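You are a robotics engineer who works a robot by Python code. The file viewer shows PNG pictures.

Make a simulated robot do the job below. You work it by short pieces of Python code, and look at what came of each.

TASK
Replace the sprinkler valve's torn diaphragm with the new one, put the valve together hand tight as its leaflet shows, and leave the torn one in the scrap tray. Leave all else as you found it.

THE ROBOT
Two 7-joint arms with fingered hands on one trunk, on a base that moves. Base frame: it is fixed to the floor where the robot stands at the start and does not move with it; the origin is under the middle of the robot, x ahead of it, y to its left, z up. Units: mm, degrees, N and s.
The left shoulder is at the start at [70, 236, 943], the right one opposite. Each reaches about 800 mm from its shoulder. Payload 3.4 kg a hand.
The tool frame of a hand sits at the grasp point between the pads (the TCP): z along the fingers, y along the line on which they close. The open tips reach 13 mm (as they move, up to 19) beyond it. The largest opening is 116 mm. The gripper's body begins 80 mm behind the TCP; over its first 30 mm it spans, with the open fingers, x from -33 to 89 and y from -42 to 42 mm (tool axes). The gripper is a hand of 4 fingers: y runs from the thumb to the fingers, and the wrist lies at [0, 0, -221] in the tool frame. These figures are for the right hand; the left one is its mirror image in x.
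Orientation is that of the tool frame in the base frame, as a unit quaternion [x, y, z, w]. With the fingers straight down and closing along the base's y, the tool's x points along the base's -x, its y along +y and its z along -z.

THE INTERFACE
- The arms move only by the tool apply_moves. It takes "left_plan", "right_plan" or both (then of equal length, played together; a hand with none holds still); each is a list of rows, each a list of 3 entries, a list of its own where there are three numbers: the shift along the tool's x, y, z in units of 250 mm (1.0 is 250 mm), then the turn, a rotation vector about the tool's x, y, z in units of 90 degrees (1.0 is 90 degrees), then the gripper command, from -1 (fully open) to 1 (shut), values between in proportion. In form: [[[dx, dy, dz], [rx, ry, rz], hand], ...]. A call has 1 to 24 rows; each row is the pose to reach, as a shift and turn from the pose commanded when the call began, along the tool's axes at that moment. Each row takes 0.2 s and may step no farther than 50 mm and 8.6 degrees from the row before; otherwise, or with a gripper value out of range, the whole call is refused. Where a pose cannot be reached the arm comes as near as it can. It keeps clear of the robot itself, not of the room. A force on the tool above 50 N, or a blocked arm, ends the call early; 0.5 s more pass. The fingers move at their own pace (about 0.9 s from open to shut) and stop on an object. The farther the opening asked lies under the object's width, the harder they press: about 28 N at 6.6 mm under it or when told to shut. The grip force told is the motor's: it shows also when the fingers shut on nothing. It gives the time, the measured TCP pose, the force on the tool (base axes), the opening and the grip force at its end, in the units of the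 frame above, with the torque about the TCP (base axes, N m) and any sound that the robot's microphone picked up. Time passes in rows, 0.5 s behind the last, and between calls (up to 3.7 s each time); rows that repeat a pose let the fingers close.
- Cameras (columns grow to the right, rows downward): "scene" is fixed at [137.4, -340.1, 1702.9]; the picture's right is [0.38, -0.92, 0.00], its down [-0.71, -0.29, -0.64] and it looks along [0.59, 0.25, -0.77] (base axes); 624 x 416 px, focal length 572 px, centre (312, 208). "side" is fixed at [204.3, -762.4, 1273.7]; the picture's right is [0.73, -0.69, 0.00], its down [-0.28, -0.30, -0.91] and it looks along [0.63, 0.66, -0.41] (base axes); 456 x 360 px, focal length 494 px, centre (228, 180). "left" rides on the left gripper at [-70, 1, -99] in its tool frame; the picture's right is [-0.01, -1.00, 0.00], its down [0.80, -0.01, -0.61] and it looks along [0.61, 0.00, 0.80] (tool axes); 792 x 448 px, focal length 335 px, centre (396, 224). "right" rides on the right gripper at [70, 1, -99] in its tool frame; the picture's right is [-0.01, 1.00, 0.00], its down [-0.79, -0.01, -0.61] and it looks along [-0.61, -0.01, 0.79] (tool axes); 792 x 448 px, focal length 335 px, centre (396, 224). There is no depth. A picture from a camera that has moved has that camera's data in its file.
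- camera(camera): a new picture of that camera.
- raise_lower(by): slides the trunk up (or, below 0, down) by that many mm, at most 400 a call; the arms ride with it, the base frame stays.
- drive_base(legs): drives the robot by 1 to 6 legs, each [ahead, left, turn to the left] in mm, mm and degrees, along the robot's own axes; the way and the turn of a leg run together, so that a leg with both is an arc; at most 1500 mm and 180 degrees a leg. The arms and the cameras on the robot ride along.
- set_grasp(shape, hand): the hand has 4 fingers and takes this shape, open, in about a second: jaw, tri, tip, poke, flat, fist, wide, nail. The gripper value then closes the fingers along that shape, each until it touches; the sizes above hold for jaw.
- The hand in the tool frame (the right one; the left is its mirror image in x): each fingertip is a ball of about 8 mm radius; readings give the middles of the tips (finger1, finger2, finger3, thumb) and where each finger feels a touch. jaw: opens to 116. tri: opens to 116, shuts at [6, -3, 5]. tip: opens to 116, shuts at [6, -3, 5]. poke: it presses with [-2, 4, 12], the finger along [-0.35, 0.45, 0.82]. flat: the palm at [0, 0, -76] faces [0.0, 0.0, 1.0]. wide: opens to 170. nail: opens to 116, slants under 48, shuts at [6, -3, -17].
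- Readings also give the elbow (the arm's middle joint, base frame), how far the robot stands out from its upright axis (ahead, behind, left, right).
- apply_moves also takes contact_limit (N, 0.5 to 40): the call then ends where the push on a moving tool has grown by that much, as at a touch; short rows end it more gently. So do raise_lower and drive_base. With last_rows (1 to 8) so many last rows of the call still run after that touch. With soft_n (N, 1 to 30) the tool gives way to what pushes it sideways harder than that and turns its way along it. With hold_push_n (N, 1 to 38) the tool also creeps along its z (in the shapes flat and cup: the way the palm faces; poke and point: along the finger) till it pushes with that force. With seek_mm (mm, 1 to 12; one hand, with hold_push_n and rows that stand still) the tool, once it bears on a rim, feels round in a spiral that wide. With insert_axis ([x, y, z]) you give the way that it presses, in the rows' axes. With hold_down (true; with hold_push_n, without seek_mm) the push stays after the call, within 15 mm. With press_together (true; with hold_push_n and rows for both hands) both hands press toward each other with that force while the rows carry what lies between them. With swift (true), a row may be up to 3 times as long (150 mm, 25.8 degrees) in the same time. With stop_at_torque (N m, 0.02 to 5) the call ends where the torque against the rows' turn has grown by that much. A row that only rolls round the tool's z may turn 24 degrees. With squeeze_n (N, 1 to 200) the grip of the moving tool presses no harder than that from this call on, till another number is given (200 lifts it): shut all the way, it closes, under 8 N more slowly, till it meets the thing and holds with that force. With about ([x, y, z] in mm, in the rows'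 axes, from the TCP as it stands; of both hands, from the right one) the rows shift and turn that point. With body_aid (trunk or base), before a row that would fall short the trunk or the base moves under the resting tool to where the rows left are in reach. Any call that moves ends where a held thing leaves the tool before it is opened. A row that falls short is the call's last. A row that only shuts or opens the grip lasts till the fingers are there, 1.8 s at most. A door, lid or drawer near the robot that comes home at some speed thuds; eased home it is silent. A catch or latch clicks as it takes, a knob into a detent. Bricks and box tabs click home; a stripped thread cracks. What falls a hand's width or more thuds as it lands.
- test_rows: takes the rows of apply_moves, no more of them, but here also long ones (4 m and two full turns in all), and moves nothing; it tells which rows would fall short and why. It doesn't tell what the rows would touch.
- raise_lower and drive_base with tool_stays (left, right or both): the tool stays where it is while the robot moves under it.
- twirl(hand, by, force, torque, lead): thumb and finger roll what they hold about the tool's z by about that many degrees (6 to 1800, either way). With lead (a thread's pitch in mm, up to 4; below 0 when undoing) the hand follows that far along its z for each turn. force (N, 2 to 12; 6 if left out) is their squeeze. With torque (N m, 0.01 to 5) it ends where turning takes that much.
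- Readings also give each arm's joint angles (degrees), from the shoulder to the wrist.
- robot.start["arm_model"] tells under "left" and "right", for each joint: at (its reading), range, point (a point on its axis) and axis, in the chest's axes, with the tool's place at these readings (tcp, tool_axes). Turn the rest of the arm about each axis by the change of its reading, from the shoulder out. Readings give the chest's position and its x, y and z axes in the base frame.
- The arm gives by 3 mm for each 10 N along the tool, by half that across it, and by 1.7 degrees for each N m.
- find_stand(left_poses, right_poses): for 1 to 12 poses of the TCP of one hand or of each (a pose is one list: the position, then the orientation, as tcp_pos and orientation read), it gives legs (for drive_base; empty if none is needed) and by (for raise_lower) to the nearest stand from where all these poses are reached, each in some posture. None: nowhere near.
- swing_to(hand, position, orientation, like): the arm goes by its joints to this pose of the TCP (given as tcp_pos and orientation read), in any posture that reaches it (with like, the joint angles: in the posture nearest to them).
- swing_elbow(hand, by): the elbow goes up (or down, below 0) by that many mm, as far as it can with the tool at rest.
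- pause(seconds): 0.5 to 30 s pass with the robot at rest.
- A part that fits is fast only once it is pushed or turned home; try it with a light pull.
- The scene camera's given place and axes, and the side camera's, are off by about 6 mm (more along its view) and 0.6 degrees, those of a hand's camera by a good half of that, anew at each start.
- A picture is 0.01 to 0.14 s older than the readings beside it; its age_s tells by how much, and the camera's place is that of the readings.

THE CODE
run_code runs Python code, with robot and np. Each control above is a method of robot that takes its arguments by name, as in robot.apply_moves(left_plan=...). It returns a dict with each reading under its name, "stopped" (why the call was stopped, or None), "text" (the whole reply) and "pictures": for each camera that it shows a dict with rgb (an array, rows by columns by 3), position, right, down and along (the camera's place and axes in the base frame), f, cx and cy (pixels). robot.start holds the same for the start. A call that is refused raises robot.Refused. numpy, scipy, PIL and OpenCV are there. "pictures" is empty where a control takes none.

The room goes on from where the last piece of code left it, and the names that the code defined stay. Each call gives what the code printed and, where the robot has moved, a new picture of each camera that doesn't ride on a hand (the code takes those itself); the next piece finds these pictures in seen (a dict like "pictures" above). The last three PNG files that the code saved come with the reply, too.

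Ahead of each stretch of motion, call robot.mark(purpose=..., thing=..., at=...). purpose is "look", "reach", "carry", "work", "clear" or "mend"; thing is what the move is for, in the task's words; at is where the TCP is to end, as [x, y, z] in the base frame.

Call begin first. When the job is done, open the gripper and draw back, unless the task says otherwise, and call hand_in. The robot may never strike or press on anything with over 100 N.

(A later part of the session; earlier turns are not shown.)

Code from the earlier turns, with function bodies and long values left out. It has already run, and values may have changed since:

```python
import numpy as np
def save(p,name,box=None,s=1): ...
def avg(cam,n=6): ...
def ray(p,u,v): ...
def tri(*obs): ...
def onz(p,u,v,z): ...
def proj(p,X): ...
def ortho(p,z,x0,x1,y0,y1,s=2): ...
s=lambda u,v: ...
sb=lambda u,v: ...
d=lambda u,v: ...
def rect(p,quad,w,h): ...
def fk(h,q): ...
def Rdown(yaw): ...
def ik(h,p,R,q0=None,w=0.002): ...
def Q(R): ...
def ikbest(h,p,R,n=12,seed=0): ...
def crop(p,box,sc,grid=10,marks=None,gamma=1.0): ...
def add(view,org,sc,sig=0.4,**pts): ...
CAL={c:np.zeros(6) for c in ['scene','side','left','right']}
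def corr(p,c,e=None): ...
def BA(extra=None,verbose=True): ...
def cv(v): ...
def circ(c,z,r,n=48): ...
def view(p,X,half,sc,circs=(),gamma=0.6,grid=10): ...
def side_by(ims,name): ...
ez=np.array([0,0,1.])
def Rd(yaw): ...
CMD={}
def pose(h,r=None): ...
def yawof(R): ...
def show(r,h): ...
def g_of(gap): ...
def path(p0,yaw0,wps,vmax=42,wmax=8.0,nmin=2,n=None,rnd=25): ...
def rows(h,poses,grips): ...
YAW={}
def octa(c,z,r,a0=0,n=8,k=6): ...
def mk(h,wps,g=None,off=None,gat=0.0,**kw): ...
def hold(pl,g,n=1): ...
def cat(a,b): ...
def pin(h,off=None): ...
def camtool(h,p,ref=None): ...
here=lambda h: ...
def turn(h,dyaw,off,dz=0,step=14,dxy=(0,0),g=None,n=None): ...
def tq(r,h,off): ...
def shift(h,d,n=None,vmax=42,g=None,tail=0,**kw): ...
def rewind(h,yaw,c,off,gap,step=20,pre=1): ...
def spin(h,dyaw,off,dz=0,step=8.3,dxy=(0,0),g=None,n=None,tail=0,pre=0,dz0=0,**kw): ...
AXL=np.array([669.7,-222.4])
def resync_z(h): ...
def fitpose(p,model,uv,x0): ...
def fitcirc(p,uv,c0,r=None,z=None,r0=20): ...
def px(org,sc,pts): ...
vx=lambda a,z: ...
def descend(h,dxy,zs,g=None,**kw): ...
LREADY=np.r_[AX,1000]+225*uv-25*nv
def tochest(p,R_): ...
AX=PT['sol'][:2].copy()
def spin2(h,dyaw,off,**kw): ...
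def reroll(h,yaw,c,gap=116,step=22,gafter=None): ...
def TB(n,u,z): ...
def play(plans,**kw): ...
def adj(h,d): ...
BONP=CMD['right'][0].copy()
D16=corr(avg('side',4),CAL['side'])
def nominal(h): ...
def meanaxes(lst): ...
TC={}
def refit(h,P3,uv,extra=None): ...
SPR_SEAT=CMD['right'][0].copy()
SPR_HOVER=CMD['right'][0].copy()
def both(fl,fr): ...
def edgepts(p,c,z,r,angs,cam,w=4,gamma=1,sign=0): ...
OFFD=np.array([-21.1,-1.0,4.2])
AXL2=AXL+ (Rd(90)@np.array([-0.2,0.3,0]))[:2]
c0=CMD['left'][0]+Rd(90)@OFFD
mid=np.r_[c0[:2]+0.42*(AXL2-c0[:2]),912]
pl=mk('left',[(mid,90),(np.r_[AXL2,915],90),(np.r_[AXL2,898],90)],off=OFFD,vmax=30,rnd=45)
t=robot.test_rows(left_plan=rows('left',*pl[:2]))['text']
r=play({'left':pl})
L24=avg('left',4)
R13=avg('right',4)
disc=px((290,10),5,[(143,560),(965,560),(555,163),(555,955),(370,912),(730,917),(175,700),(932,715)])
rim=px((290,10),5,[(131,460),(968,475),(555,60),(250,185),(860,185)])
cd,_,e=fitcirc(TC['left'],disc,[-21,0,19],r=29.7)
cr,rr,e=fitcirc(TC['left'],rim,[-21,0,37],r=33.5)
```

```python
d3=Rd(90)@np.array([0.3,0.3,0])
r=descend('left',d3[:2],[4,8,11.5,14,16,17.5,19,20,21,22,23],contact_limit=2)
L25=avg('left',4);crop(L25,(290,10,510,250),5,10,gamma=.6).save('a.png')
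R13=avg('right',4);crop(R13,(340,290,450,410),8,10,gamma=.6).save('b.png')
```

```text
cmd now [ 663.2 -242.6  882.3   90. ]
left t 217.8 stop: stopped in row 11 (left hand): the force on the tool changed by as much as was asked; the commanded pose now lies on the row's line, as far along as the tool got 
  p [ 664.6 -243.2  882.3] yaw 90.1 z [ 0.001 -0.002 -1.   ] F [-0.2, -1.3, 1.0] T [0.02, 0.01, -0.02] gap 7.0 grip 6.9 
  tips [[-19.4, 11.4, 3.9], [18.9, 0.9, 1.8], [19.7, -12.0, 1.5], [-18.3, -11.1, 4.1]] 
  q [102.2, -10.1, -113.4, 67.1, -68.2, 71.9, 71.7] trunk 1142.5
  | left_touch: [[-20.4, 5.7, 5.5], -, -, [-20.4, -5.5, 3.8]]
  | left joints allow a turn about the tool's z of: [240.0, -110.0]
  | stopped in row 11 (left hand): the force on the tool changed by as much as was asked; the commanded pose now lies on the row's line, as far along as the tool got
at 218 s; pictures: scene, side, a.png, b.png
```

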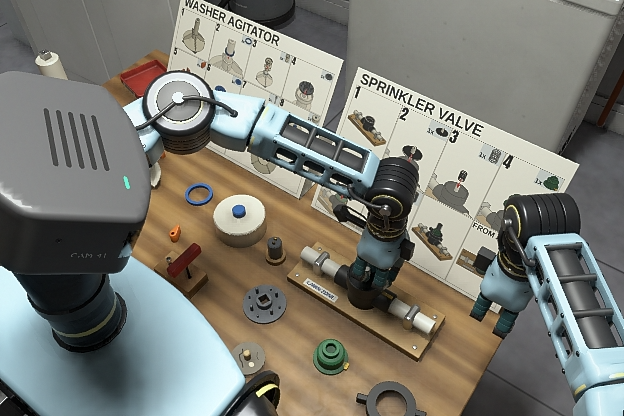

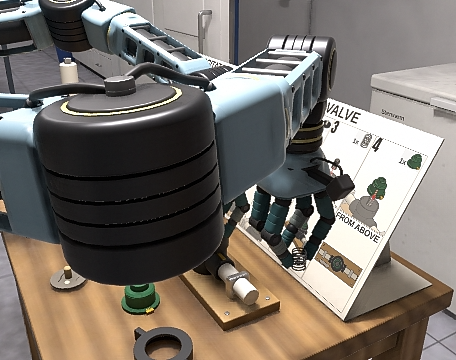

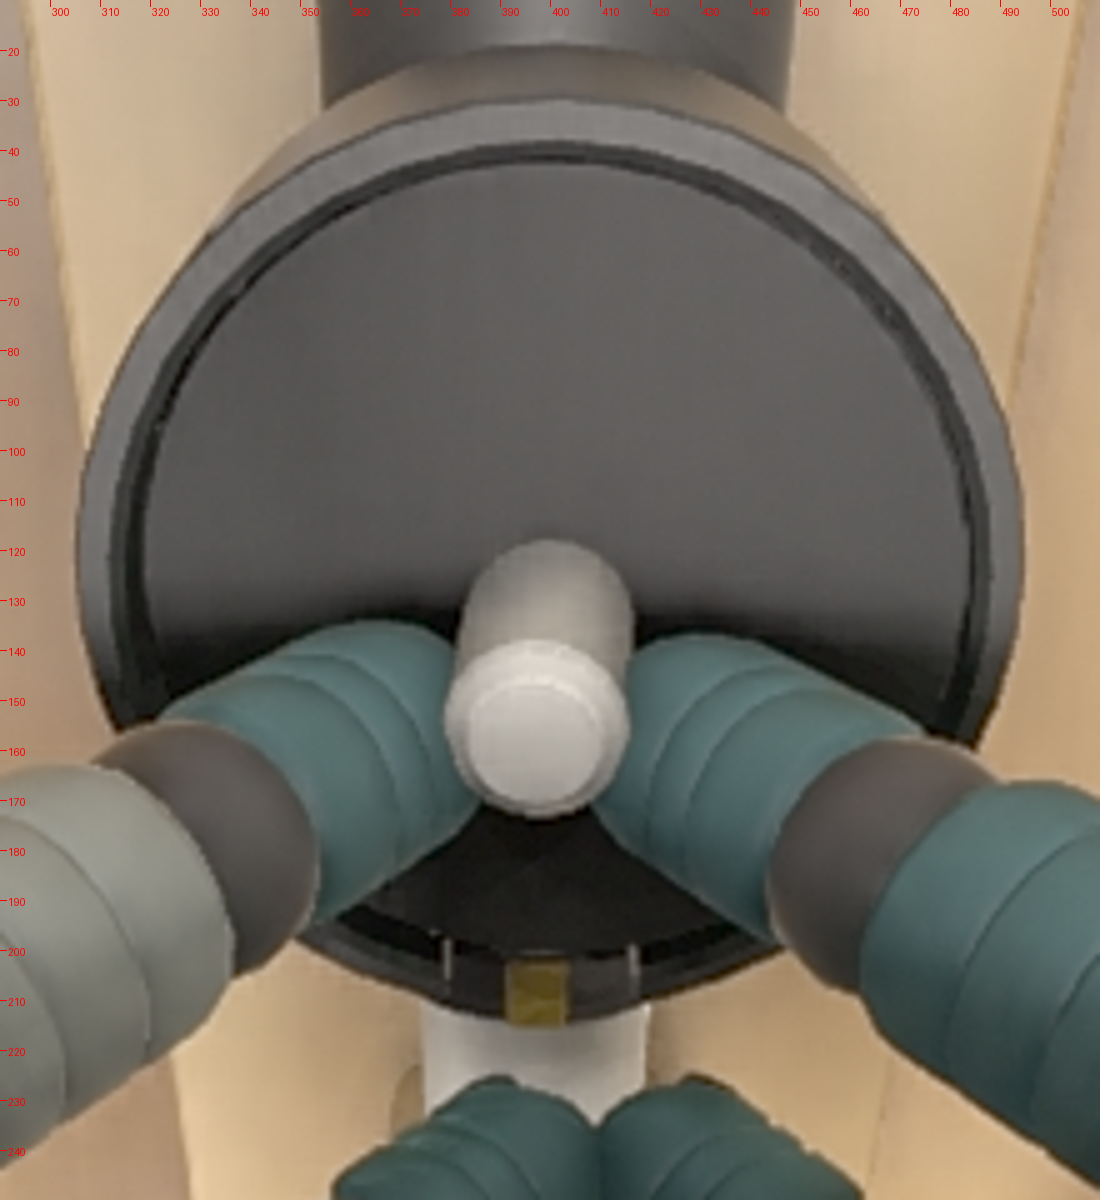

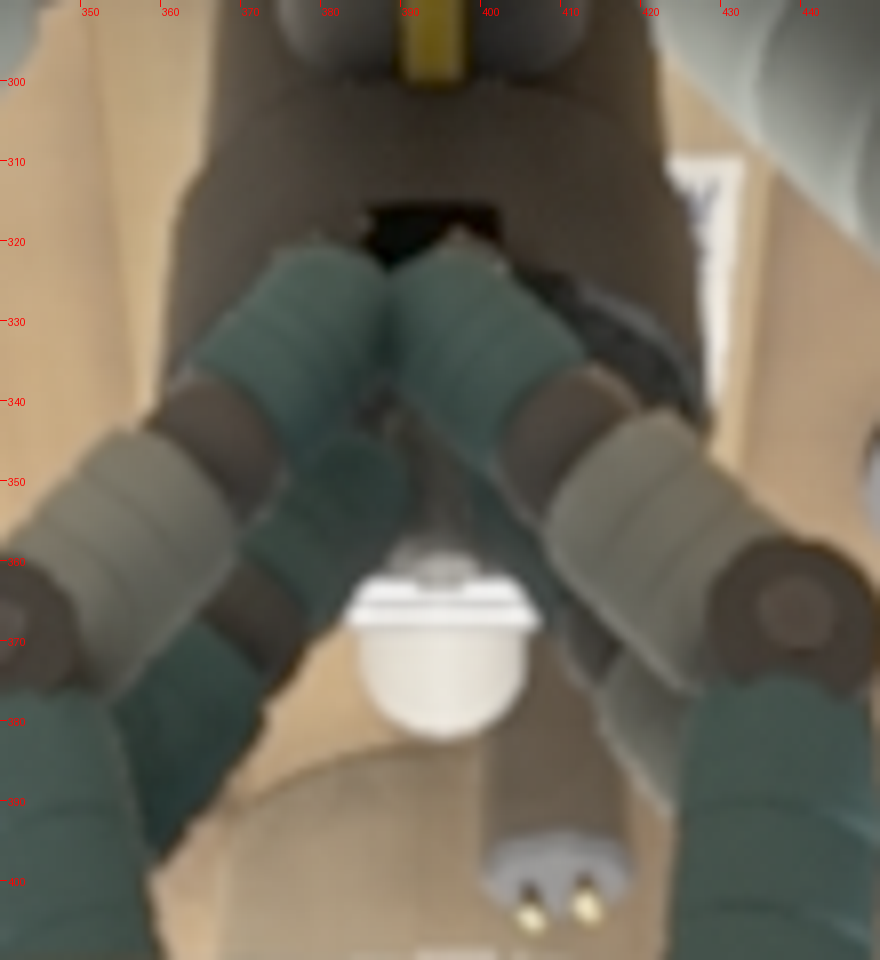

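```python
robot.mark(purpose="clear",thing="the new diaphragm",at=list(LREADY))
g=g_of(34);c0=CMD['left'][0]
a=cat(([CMD['left']],[g],[90]),mk('left',[(c0+ez*40,90)],g=g,vmax=20,n=3))
r=play({'left':(a[0][:1],a[1][:1],a[2][:1])});
L26=avg('left',3);crop(L26,(290,10,510,250),4,10,gamma=.6).save('c.png')
robot.mark(purpose="carry",thing="the spring onto the new diaphragm's stem",at=list(SPR_SEAT))
pll=mk('left',[(c0+ez*60,90),(LREADY,90)],g=g_of(60),gat=.4,vmax=32,rnd=30)
n=len(pll[0])
plr=mk('right',[(SPR_HOVER+ez*15,90),(SPR_HOVER-ez*5,90)],vmax=32,rnd=12,n=n)
plr=cat(([CMD['right']]*3,[1]*3,[90]*3),plr);pll=hold(pll,pll[1][-1],3)
print(min(np.linalg.norm((a_[0]-b_[0])[:2]) for a_,b_ in zip(pll[0],plr[0])))
r=play({'left':pll,'right':plr});show(r,'right')
R14=avg('right',4);crop(R14,(280,10,500,250),5,10,gamma=.6).save('a.png')
L27=avg('left',4);D27=corr(avg('side',4),CAL['side'])
side_by([crop(L27,(370,280,470,370),8,10,gamma=.6),view(D27,np.r_[AX,885],(30,30),12)],'b.png')
```

```text
read-cmd left [ 1.6 -0.4 -0.1]
193.1249616776394
  read-cmd left [ 0.5 -1.  -1.3]
  read-cmd right [-1.6  0.3 -1.4]
right t 223.4 stop: None 
  p [ 671.3 -202.   907.6] yaw 90.1 z [ 0.001 -0.002 -1.   ] F [-0.2, 1.1, -0.5] T [-0.06, -0.01, -0.02] gap 9.2 grip 4.3 
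  tips [[19.2, 14.9, 4.1], [-19.2, 5.0, 5.3], [-19.3, -7.0, 5.0], [18.5, -14.8, 3.5]] 
  q [96.2, 28.6, -99.2, 100.3, -85.9, 82.8, 70.7] trunk 1143.9
  | right_touch: [[20.7, 8.9, 4.8], -, -, [21.0, -9.3, 4.1]]
  | left joints allow a turn about the tool's z of: [240.0, -120.0]
  | right joints allow a turn about the tool's z of: [100.0, -240.0]
at 223 s; pictures: scene, side, c.png, a.png, b.png
```

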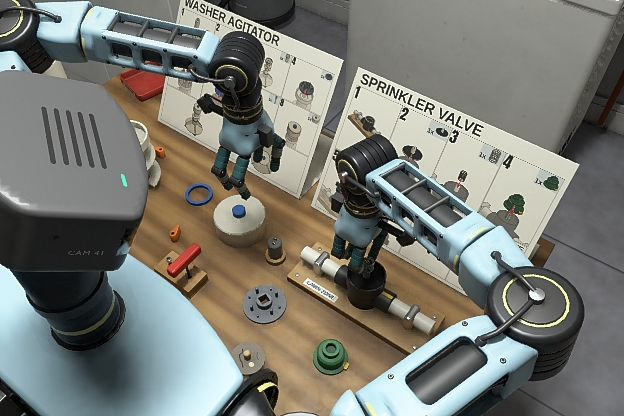

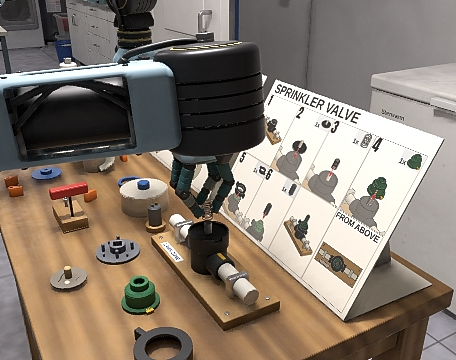

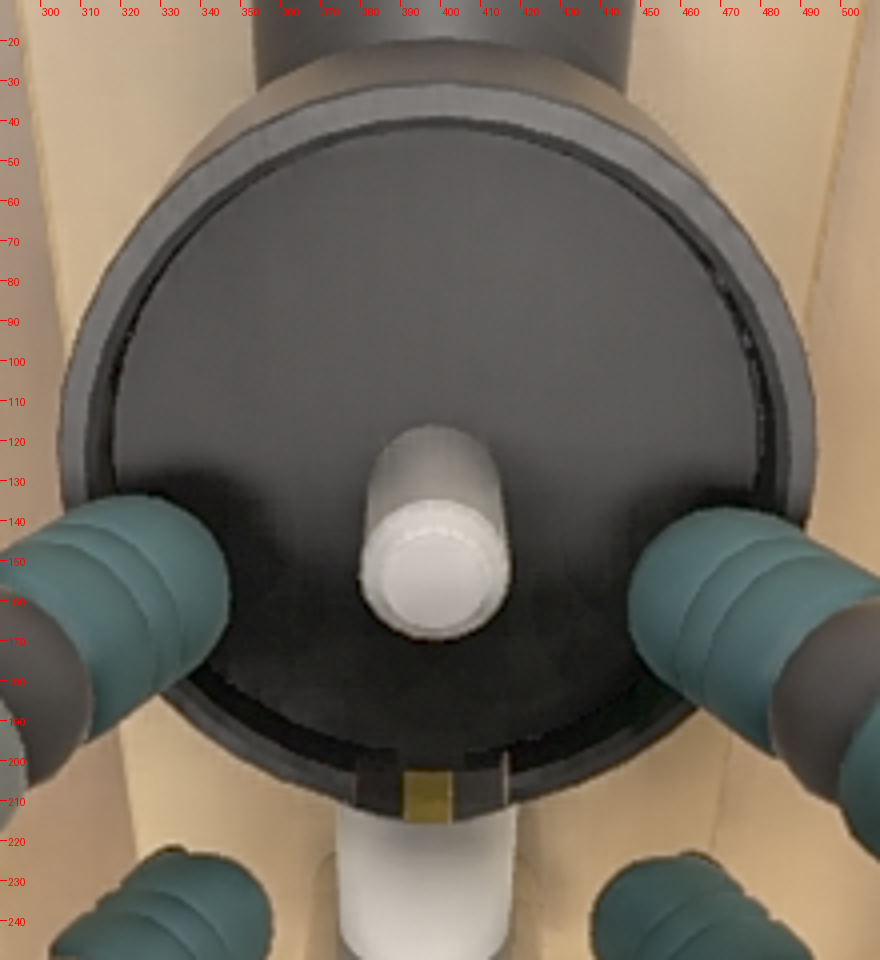

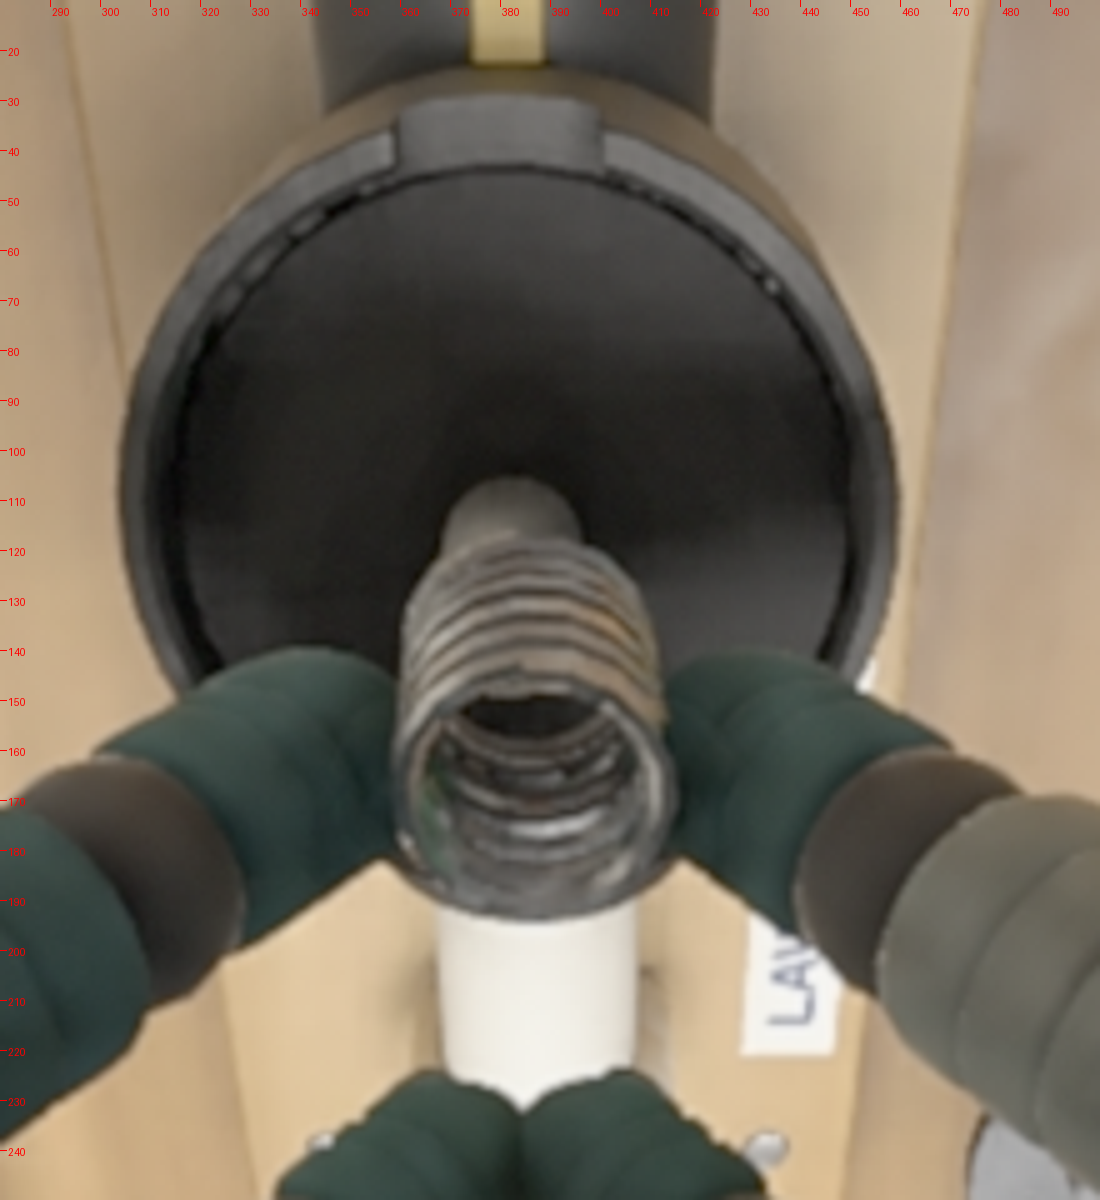

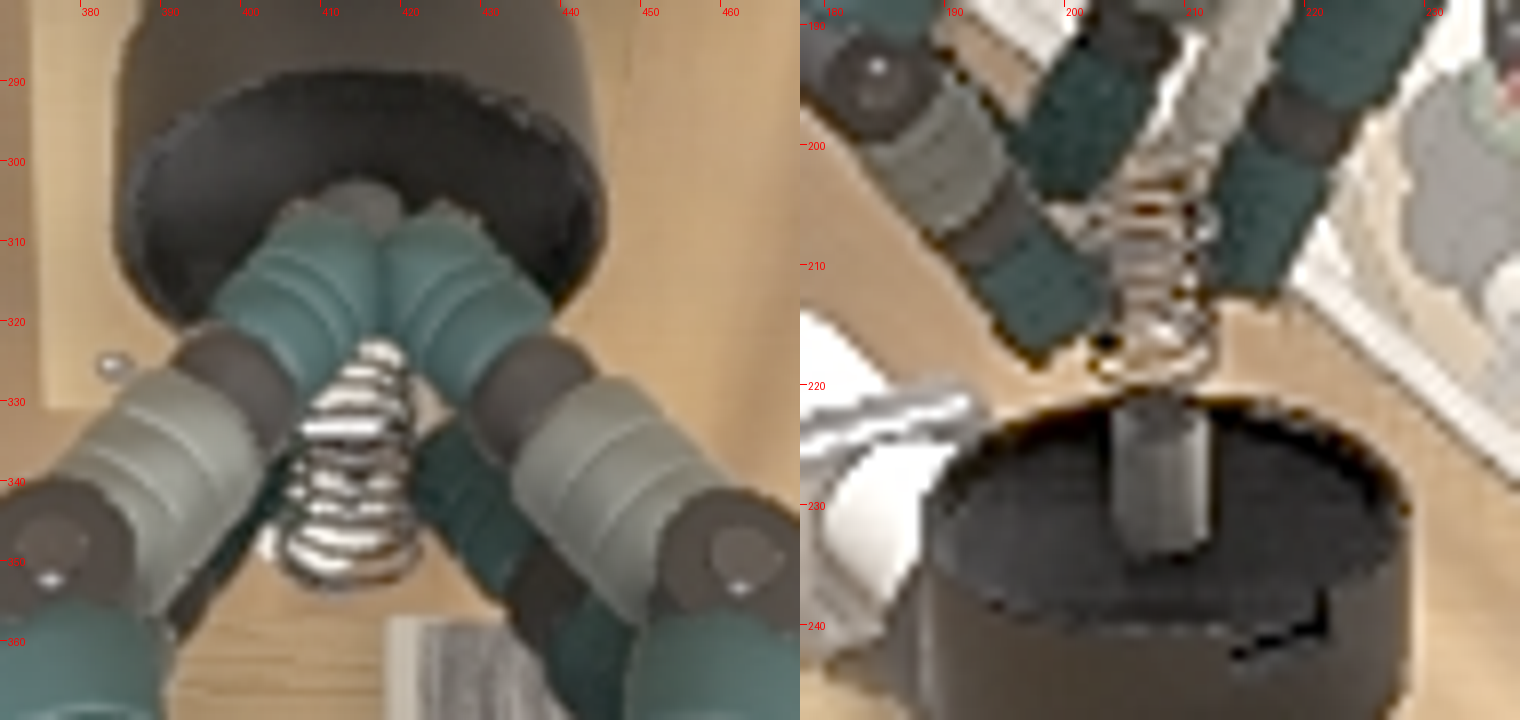

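```python
T_=TC['right']
rim=px((280,10),5,[(119,495),(900,500),(355,140),(640,135),(200,255),(815,250),(180,690),(850,690)])
cr,_,e=fitcirc(T_,rim,[19,0,43],r=33.6);print('rim',cr,e)
sb_=px((280,10),5,[(513,476),(445,535),(581,535),(467,495),(560,495)])
print('stem base',fitcirc(T_,sb_,[19,0,47],z=cr[2]+4,r0=6.2),fitcirc(T_,sb_,[19,0,47],z=cr[2]+4,r=6.2))
sp=px((280,10),5,[(390,795),(680,795),(535,922),(535,672)])
print('spring top',fitcirc(T_,sp,[19,0,-3],r=9.3),fitcirc(T_,sp,[19,0,-3],z=-3))
spb=px((280,10),5,[(530,538),(402,640),(658,650),(440,568),(620,568)])
print('spring bottom',fitcirc(T_,spb,[19,0,20],z=20,r0=9.3),fitcirc(T_,spb,[19,0,20],z=20,r=9.3))
# as it was when it stood on the old stem
sp=px((280,30),5,[(389,710),(668,708),(530,845),(530,592)]);spb=px((280,30),5,[(530,458),(410,560),(655,560),(440,492),(618,492)])
print('before',fitcirc(T_,sp,[19,0,-3],z=-3,r0=9.3),fitcirc(T_,spb,[19,0,20],z=20,r=9.3))
rim=px((280,30),5,[(70,510),(991,510),(530,953),(345,115),(705,115)]);print(fitcirc(T_,rim,[19,0,16],r=33.6))
```

```text
rim [19.43 -2.16 43.82] 0.43
stem base (array([18.21, -2.21, 47.82]), np.float64(6.12), np.float64(0.09)) (array([18.11, -2.21, 47.82]), 6.2, np.float64(0.09))
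spring top (array([19.5 ,  0.65, -2.31]), 9.3, np.float64(0.16)) (array([19.87,  0.67, -3.  ]), np.float64(9.23), np.float64(0.16))
spring bottom (array([19.35, -0.12, 20.  ]), np.float64(9.79), np.float64(0.18)) (array([19.96, -0.09, 20.  ]), 9.3, np.float64(0.42))
before (array([18.26,  0.23, -3.  ]), np.float64(9.25), np.float64(0.12)) (array([18.28, -0.02, 20.  ]), 9.3, np.float64(0.13))
(array([19.25,  0.11, 15.64]), 33.6, np.float64(0.07))
at 223 s; pictures: none, as the robot has not moved
```

```python
d3=Rd(90)@np.array([-1.4,-2.0,0])
r=descend('right',d3[:2],[1,3,5.5,8,10.5,13.5,17,20.5,23.5,25.5,27,28,29,30],contact_limit=2)
R15=avg('right',4);crop(R15,(280,10,500,250),5,10,gamma=.6).save('a.png')
D27=corr(avg('side',4),CAL['side']);view(D27,np.r_[AX,875],(30,30),12).save('b.png')
```

```text
read-cmd right [-0.4  1.1  1. ]
right t 226.6 stop: None 
  p [ 674.8 -200.3  880. ] yaw 90.0 z [ 0.001 -0.002 -1.   ] F [-1.2, 2.6, 0.9] T [-0.01, 0.0, -0.03] gap 8.2 grip 4.4 
  tips [[19.3, 14.1, 4.3], [-19.2, 5.0, 5.3], [-19.3, -7.0, 5.0], [18.6, -13.9, 3.7]] 
  q [93.4, 27.5, -101.0, 98.6, -88.6, 80.2, 70.4] trunk 1143.9
  | right_touch: [[20.8, 8.4, 3.6], -, -, [19.6, -8.3, 3.8]]
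  | right joints allow a turn about the tool's z of: [100.0, -240.0]
at 227 s; pictures: scene, side, a.png, b.png
```

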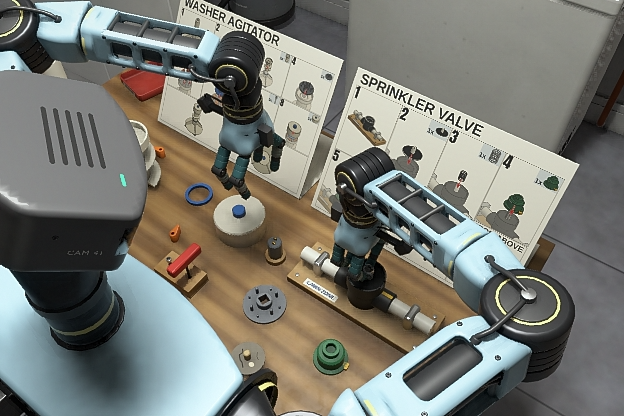

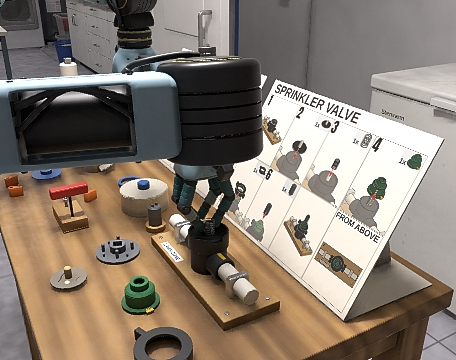

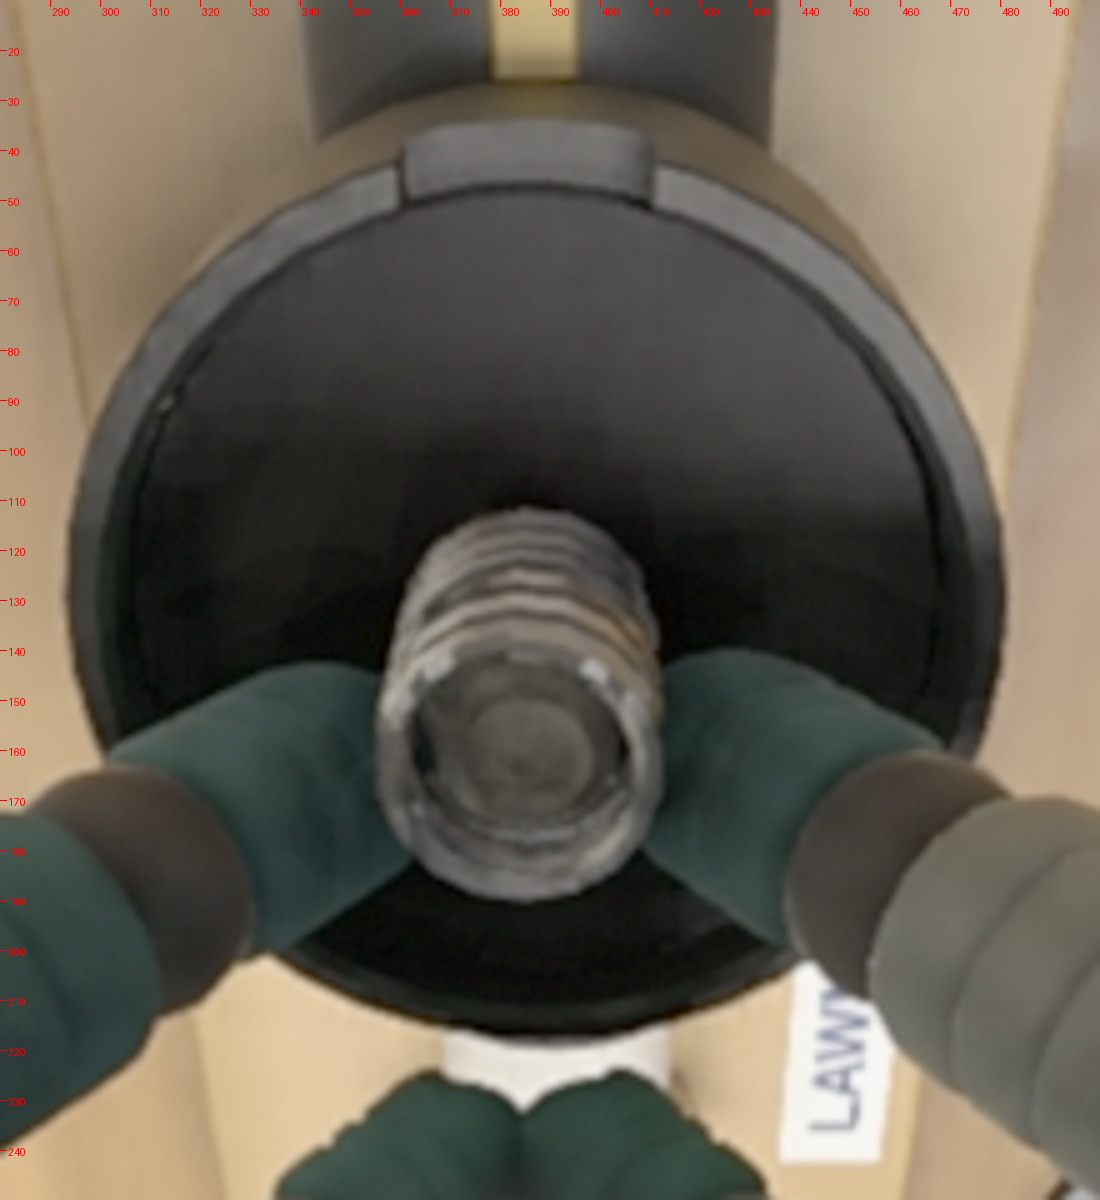

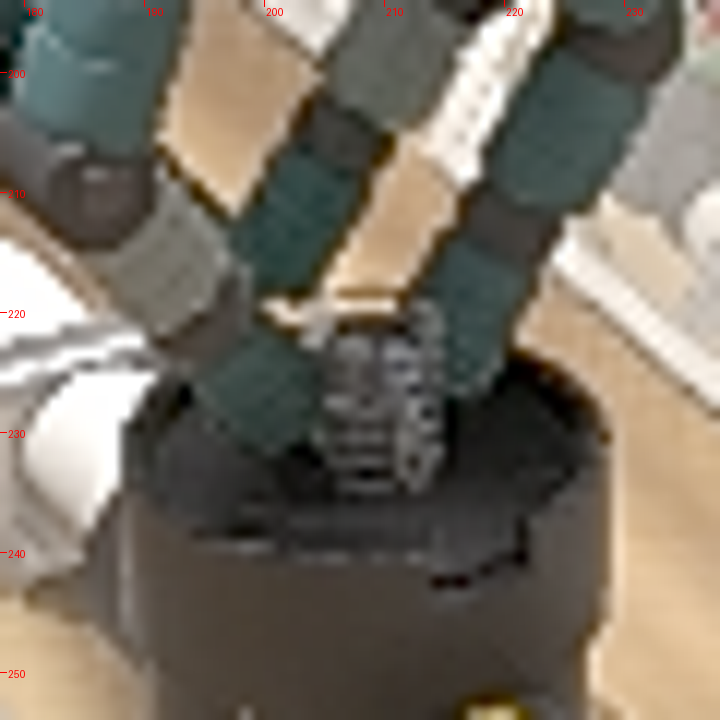

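```python
robot.mark(purpose="clear",thing="the spring",at=list(CMD['right'][0]+ez*40))
g=g_of(40);c0=CMD['right'][0]
pl=cat(([CMD['right']],[g],[90]),mk('right',[(c0+ez*36,90)],g=g,vmax=18,n=3))
r=play({'right':pl},squeeze_n=200);show(r,'right')
R16=avg('right',4);crop(R16,(280,10,500,250),5,10,gamma=.55).save('a.png')
D28=corr(avg('side',4),CAL['side']);side_by([view(q,np.r_[AX,875],(28,26),13) for q in(D16,D28)],'b.png')
```

```text
read-cmd right [0.4 0.7 0.4]
right t 228.7 stop: None 
  p [ 675.6 -200.7  915.4] yaw 90.1 z [ 0.001 -0.002 -1.   ] F [-1.2, 0.8, 0.5] T [-0.01, 0.0, 0.0] gap 39.8 grip 0.1 
  tips [[19.0, 28.1, 5.2], [-19.6, 27.7, 5.4], [-19.2, -27.6, 4.6], [19.0, -28.9, 4.9]] 
  q [96.4, 28.0, -98.3, 99.2, -85.3, 83.9, 70.2] trunk 1143.9
  | right joints allow a turn about the tool's z of: [100.0, -240.0]
at 229 s; pictures: scene, side, a.png, b.png
```

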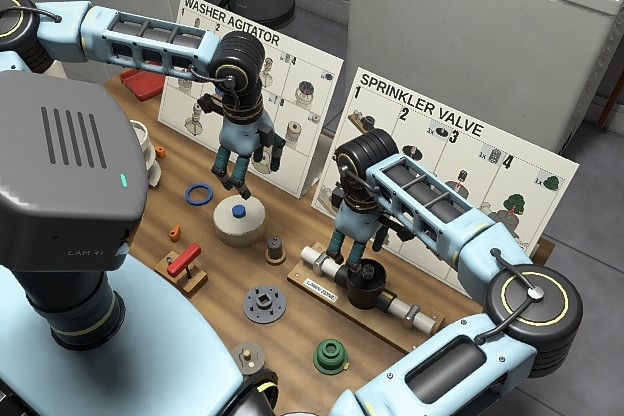

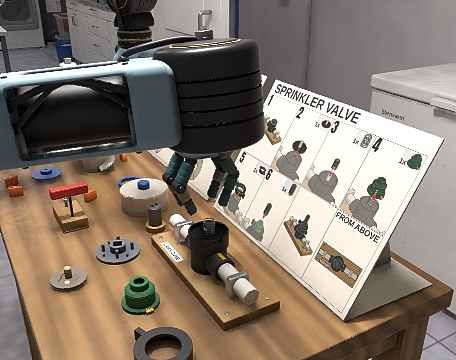

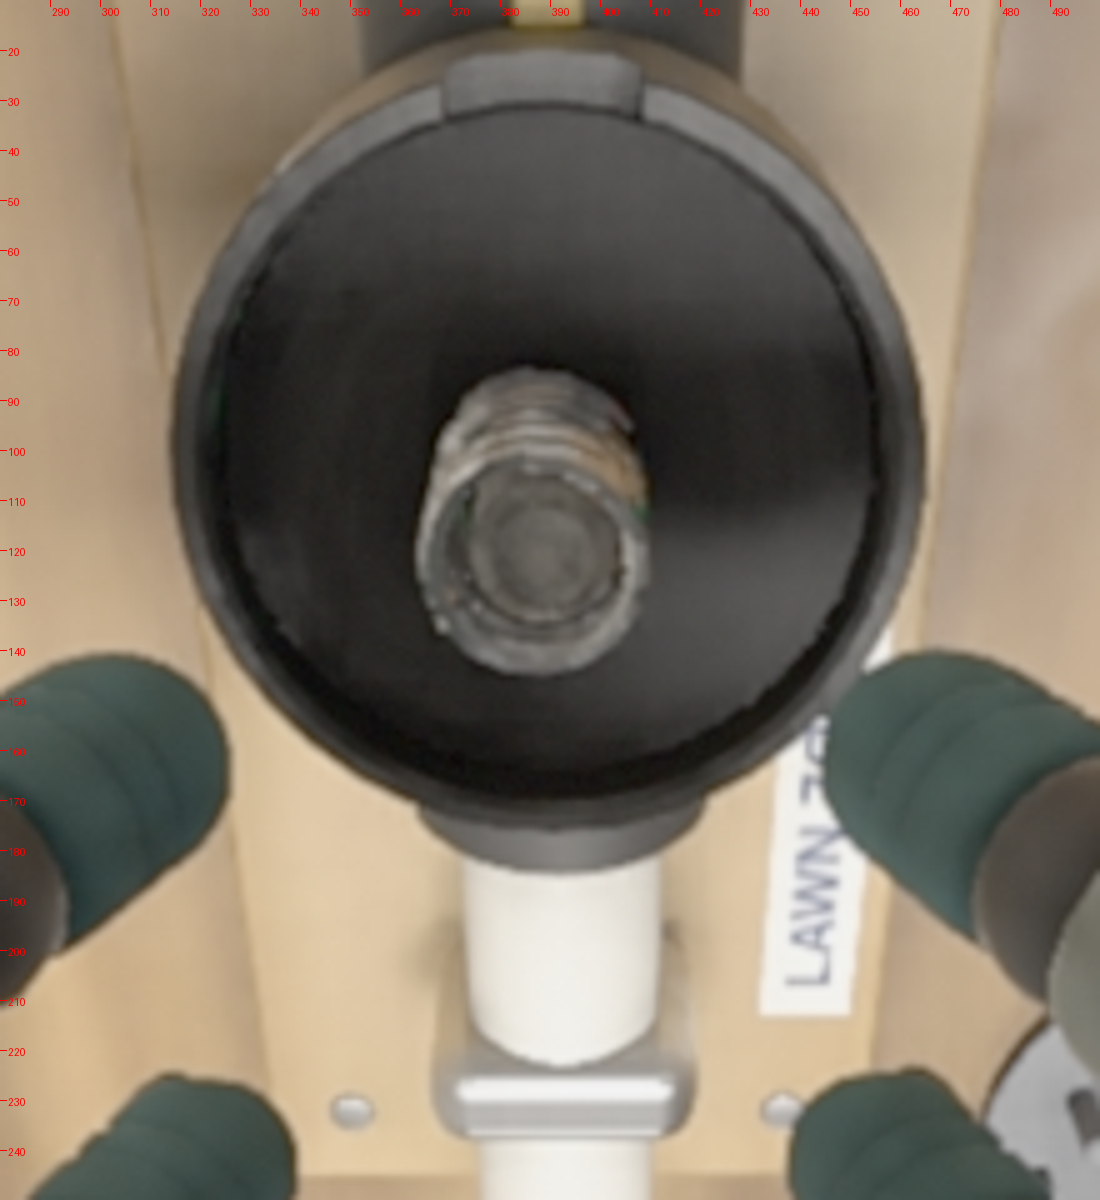

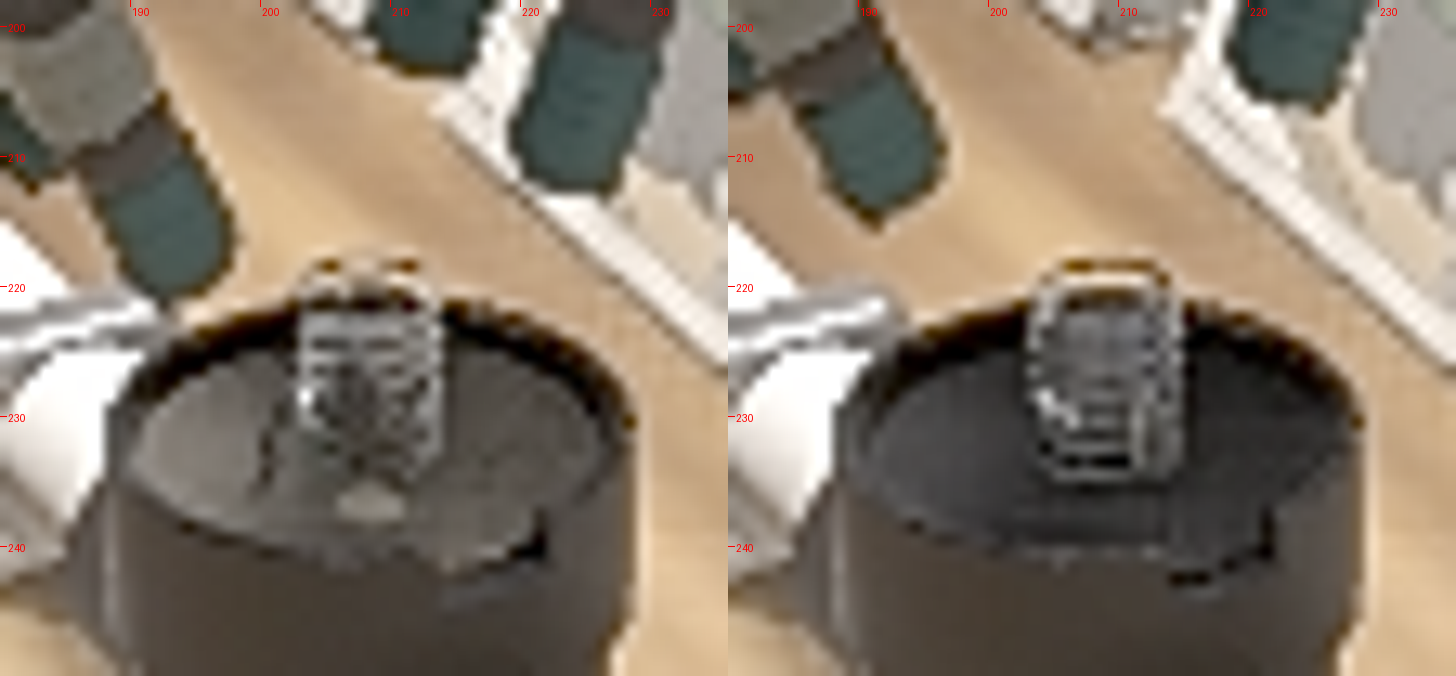

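```python
robot.mark(purpose="reach",thing="the bonnet",at=list(BONP))
pl=mk('right',[(np.r_[BONP[:2],912],90),(np.r_[BONP[:2],842],90)],g=g_of(62),gat=.3,vmax=34,rnd=45)
print(np.array([p for p,R_ in pl[0]]).round())
r=play({'right':pl});show(r,'right')
R17=avg('right',4);crop(R17,(280,30,500,250),5,10,gamma=.6).save('a.png')
```

```text
[[ 662. -202.  915.]
 [ 638. -203.  914.]
 [ 608. -204.  914.]
 [ 579. -206.  913.]
 [ 550. -207.  905.]
 [ 538. -207.  879.]
 [ 538. -207.  855.]
 [ 538. -207.  842.]]
  read-cmd right [-0.4 -0.2 -1.4]
right t 230.9 stop: None 
  p [ 537.9 -207.6  840.6] yaw 90.1 z [ 0.  0. -1.] F [0.6, 0.0, 0.3] T [0.01, -0.03, 0.04] gap 61.3 grip 0.0 
  tips [[19.1, 39.2, 4.3], [-19.2, 38.7, 5.3], [-18.4, -39.0, 5.2], [18.9, -38.6, 5.1]] 
  q [92.3, 41.4, -108.6, 130.7, -100.1, 76.0, 89.8] trunk 1142.2
  | right joints allow a turn about the tool's z of: [80.0, -260.0]
at 231 s; pictures: scene, side, a.png
```

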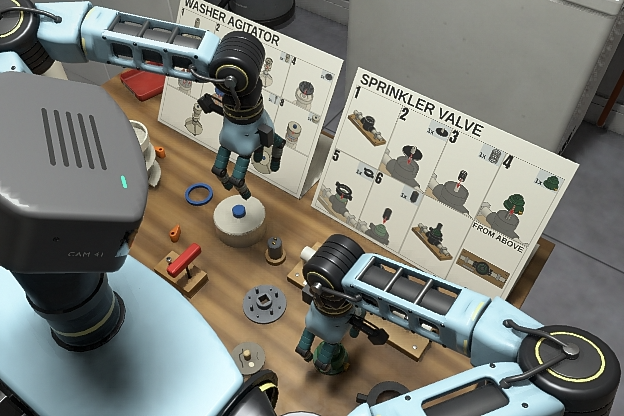

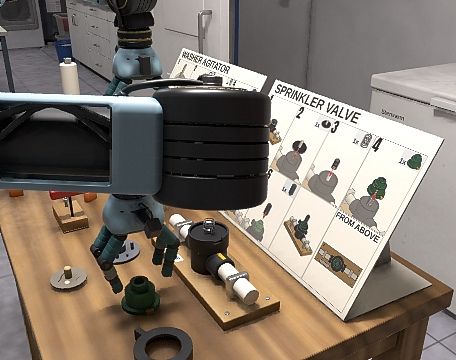

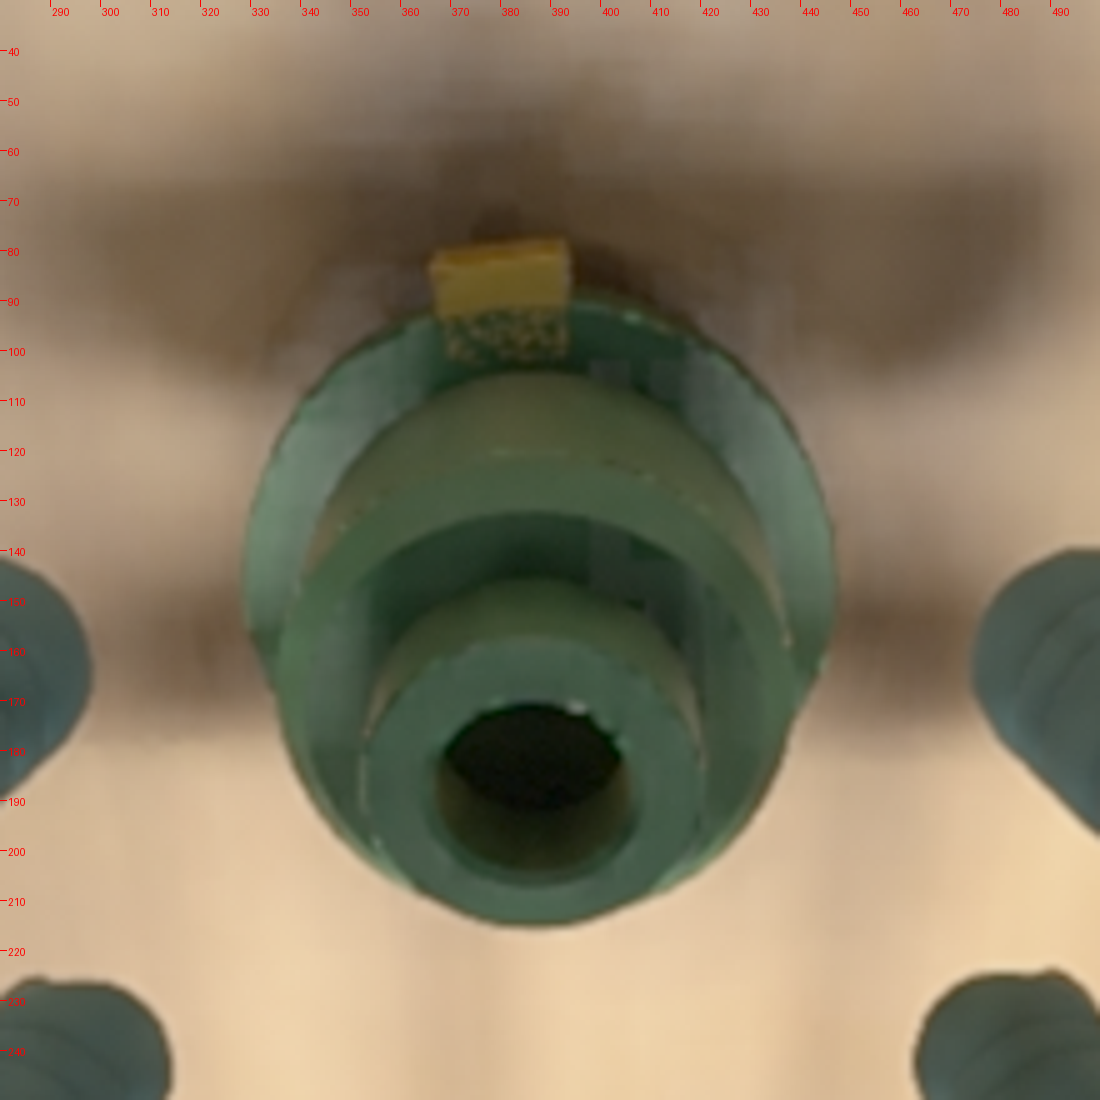

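```python
fl=px((280,30),5,[(242,565),(837,555),(300,405),(775,400),(400,328),(670,325)])
cf,_,e=fitcirc(T_,fl,[0,0,58],r=29.7);print('flange',cf,e)
bs=px((280,30),5,[(360,790),(705,785),(533,633),(533,929)])
print('boss',fitcirc(T_,bs,[0,0,23],r=14.3),fitcirc(T_,bs,[0,0,23],z=cf[2]-36,r0=14.3))
k=[onz(T_,u,v,cf[2]) for u,v in px((280,30),5,[(433,266),(569,253)])];kc=np.mean(k,0);print(k,np.degrees(np.arctan2(kc[1]-cf[1],kc[0]-cf[0])))
```

```text
flange [-0.77 -0.24 55.8 ] 0.22
boss (array([-0.68, -0.42, 19.92]), 14.3, np.float64(0.03)) (array([-0.61, -0.42, 19.8 ]), np.float64(14.29), np.float64(0.03))
[array([31.5, -9.2, 55.8]), array([32.5,  2.9, 55.8])] -5.074596421252479
at 231 s; pictures: none, as the robot has not moved
```

```python
tgt=CMD['right'][0]+Rd(90)@np.array([-0.7,-0.3,38.5])
pl=hold(mk('right',[(tgt,95)],vmax=14),1,2)
r=play({'right':pl},squeeze_n=12);show(r,'right')
R18=avg('right',4);crop(R18,(260,60,520,320),4,10,gamma=.6).save('a.png')
```

```text
read-cmd right [-0.2 -0.5 -0.3]
right t 234.2 stop: None 
  p [ 538.6 -207.3  803.2] yaw 95.2 z [ 0.     0.003 -1.   ] F [0.0, -0.7, 0.6] T [0.01, 0.01, 0.01] gap 28.1 grip 11.7 
  tips [[18.7, 22.2, 3.5], [-19.4, 22.1, 5.5], [-19.3, -21.5, 5.6], [19.4, -20.5, 4.6]] 
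  q [88.1, 39.9, -112.1, 127.8, -106.2, 72.5, 85.3] trunk 1142.2
  | right_mean force: [0.18, -0.34, 0.29]
  | right_touch: [[15.7, 16.8, 4.6], [-16.3, 16.5, 5.0], [-15.7, -16.7, 5.1], [18.1, -16.6, 4.5]]
  | right joints allow a turn about the tool's z of: [90.0, -260.0]
at 234 s; pictures: scene, side, a.png
```

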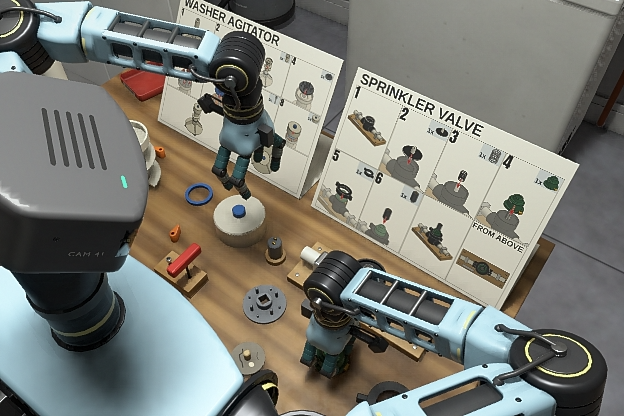

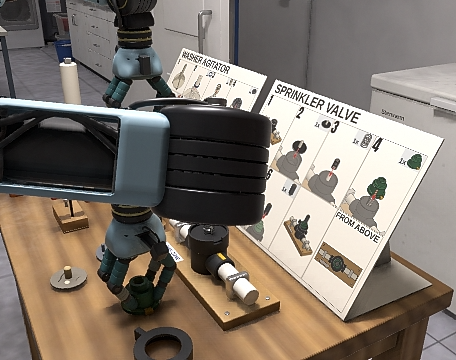

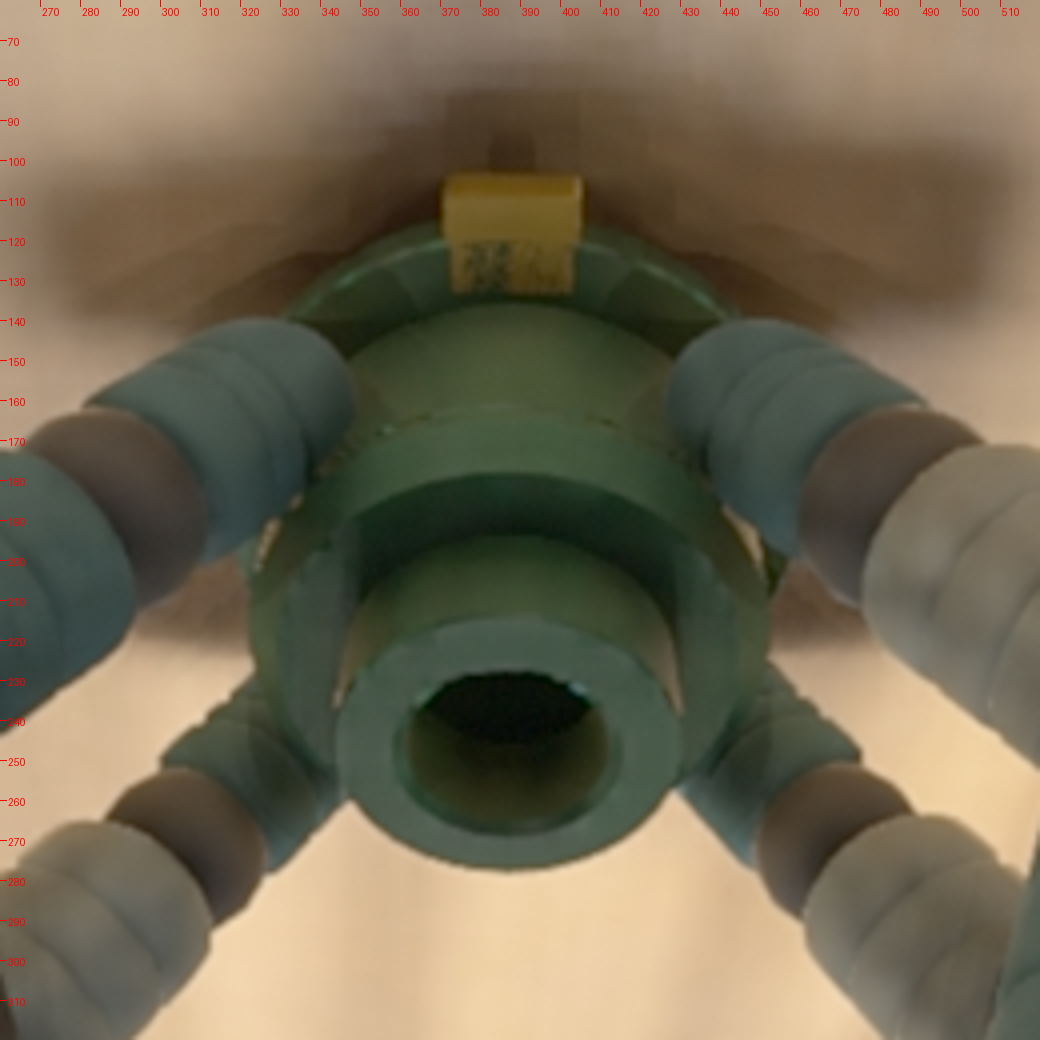

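```python
robot.mark(purpose="carry",thing="the bonnet onto the valve body",at=[669.5,-221.7,883.5])
AXR=np.array([669.3,-221.7]);c0=CMD['right'][0]
pl=mk('right',[(np.r_[c0[:2],928],95),(np.r_[AXR,928],90),(np.r_[AXR,914],90)],vmax=32,rnd=40)
r=play({'right':pl});show(r,'right')
R19=avg('right',4);crop(R19,(270,20,510,320),4,10,gamma=.55).save('a.png')
L29=avg('left',4);D29=corr(avg('side',4),CAL['side'])
side_by([crop(L29,(370,270,470,370),8,10,gamma=.6),view(D29,np.r_[AX,885],(30,30),12)],'b.png')
```

```text
read-cmd right [-0.6  0.9 -0.7]
right t 236.8 stop: None 
  p [ 668.7 -220.8  913.3] yaw 90.4 z [-0.004 -0.001 -1.   ] F [0.3, 0.0, -0.9] T [-0.03, 0.0, 0.0] gap 28.2 grip 12.1 
  tips [[18.7, 22.2, 3.5], [-19.4, 22.1, 5.5], [-18.7, -22.2, 3.8], [19.4, -20.5, 4.6]] 
  q [96.4, 32.0, -99.0, 101.6, -85.8, 83.5, 68.4] trunk 1146.9
  | right_touch: [[15.6, 18.2, 4.1], [-15.9, 17.9, 5.0], [-15.8, -16.7, 3.7], [16.4, -15.6, 3.4]]
  | right joints allow a turn about the tool's z of: [100.0, -240.0]
at 237 s; pictures: scene, side, a.png, b.png
```

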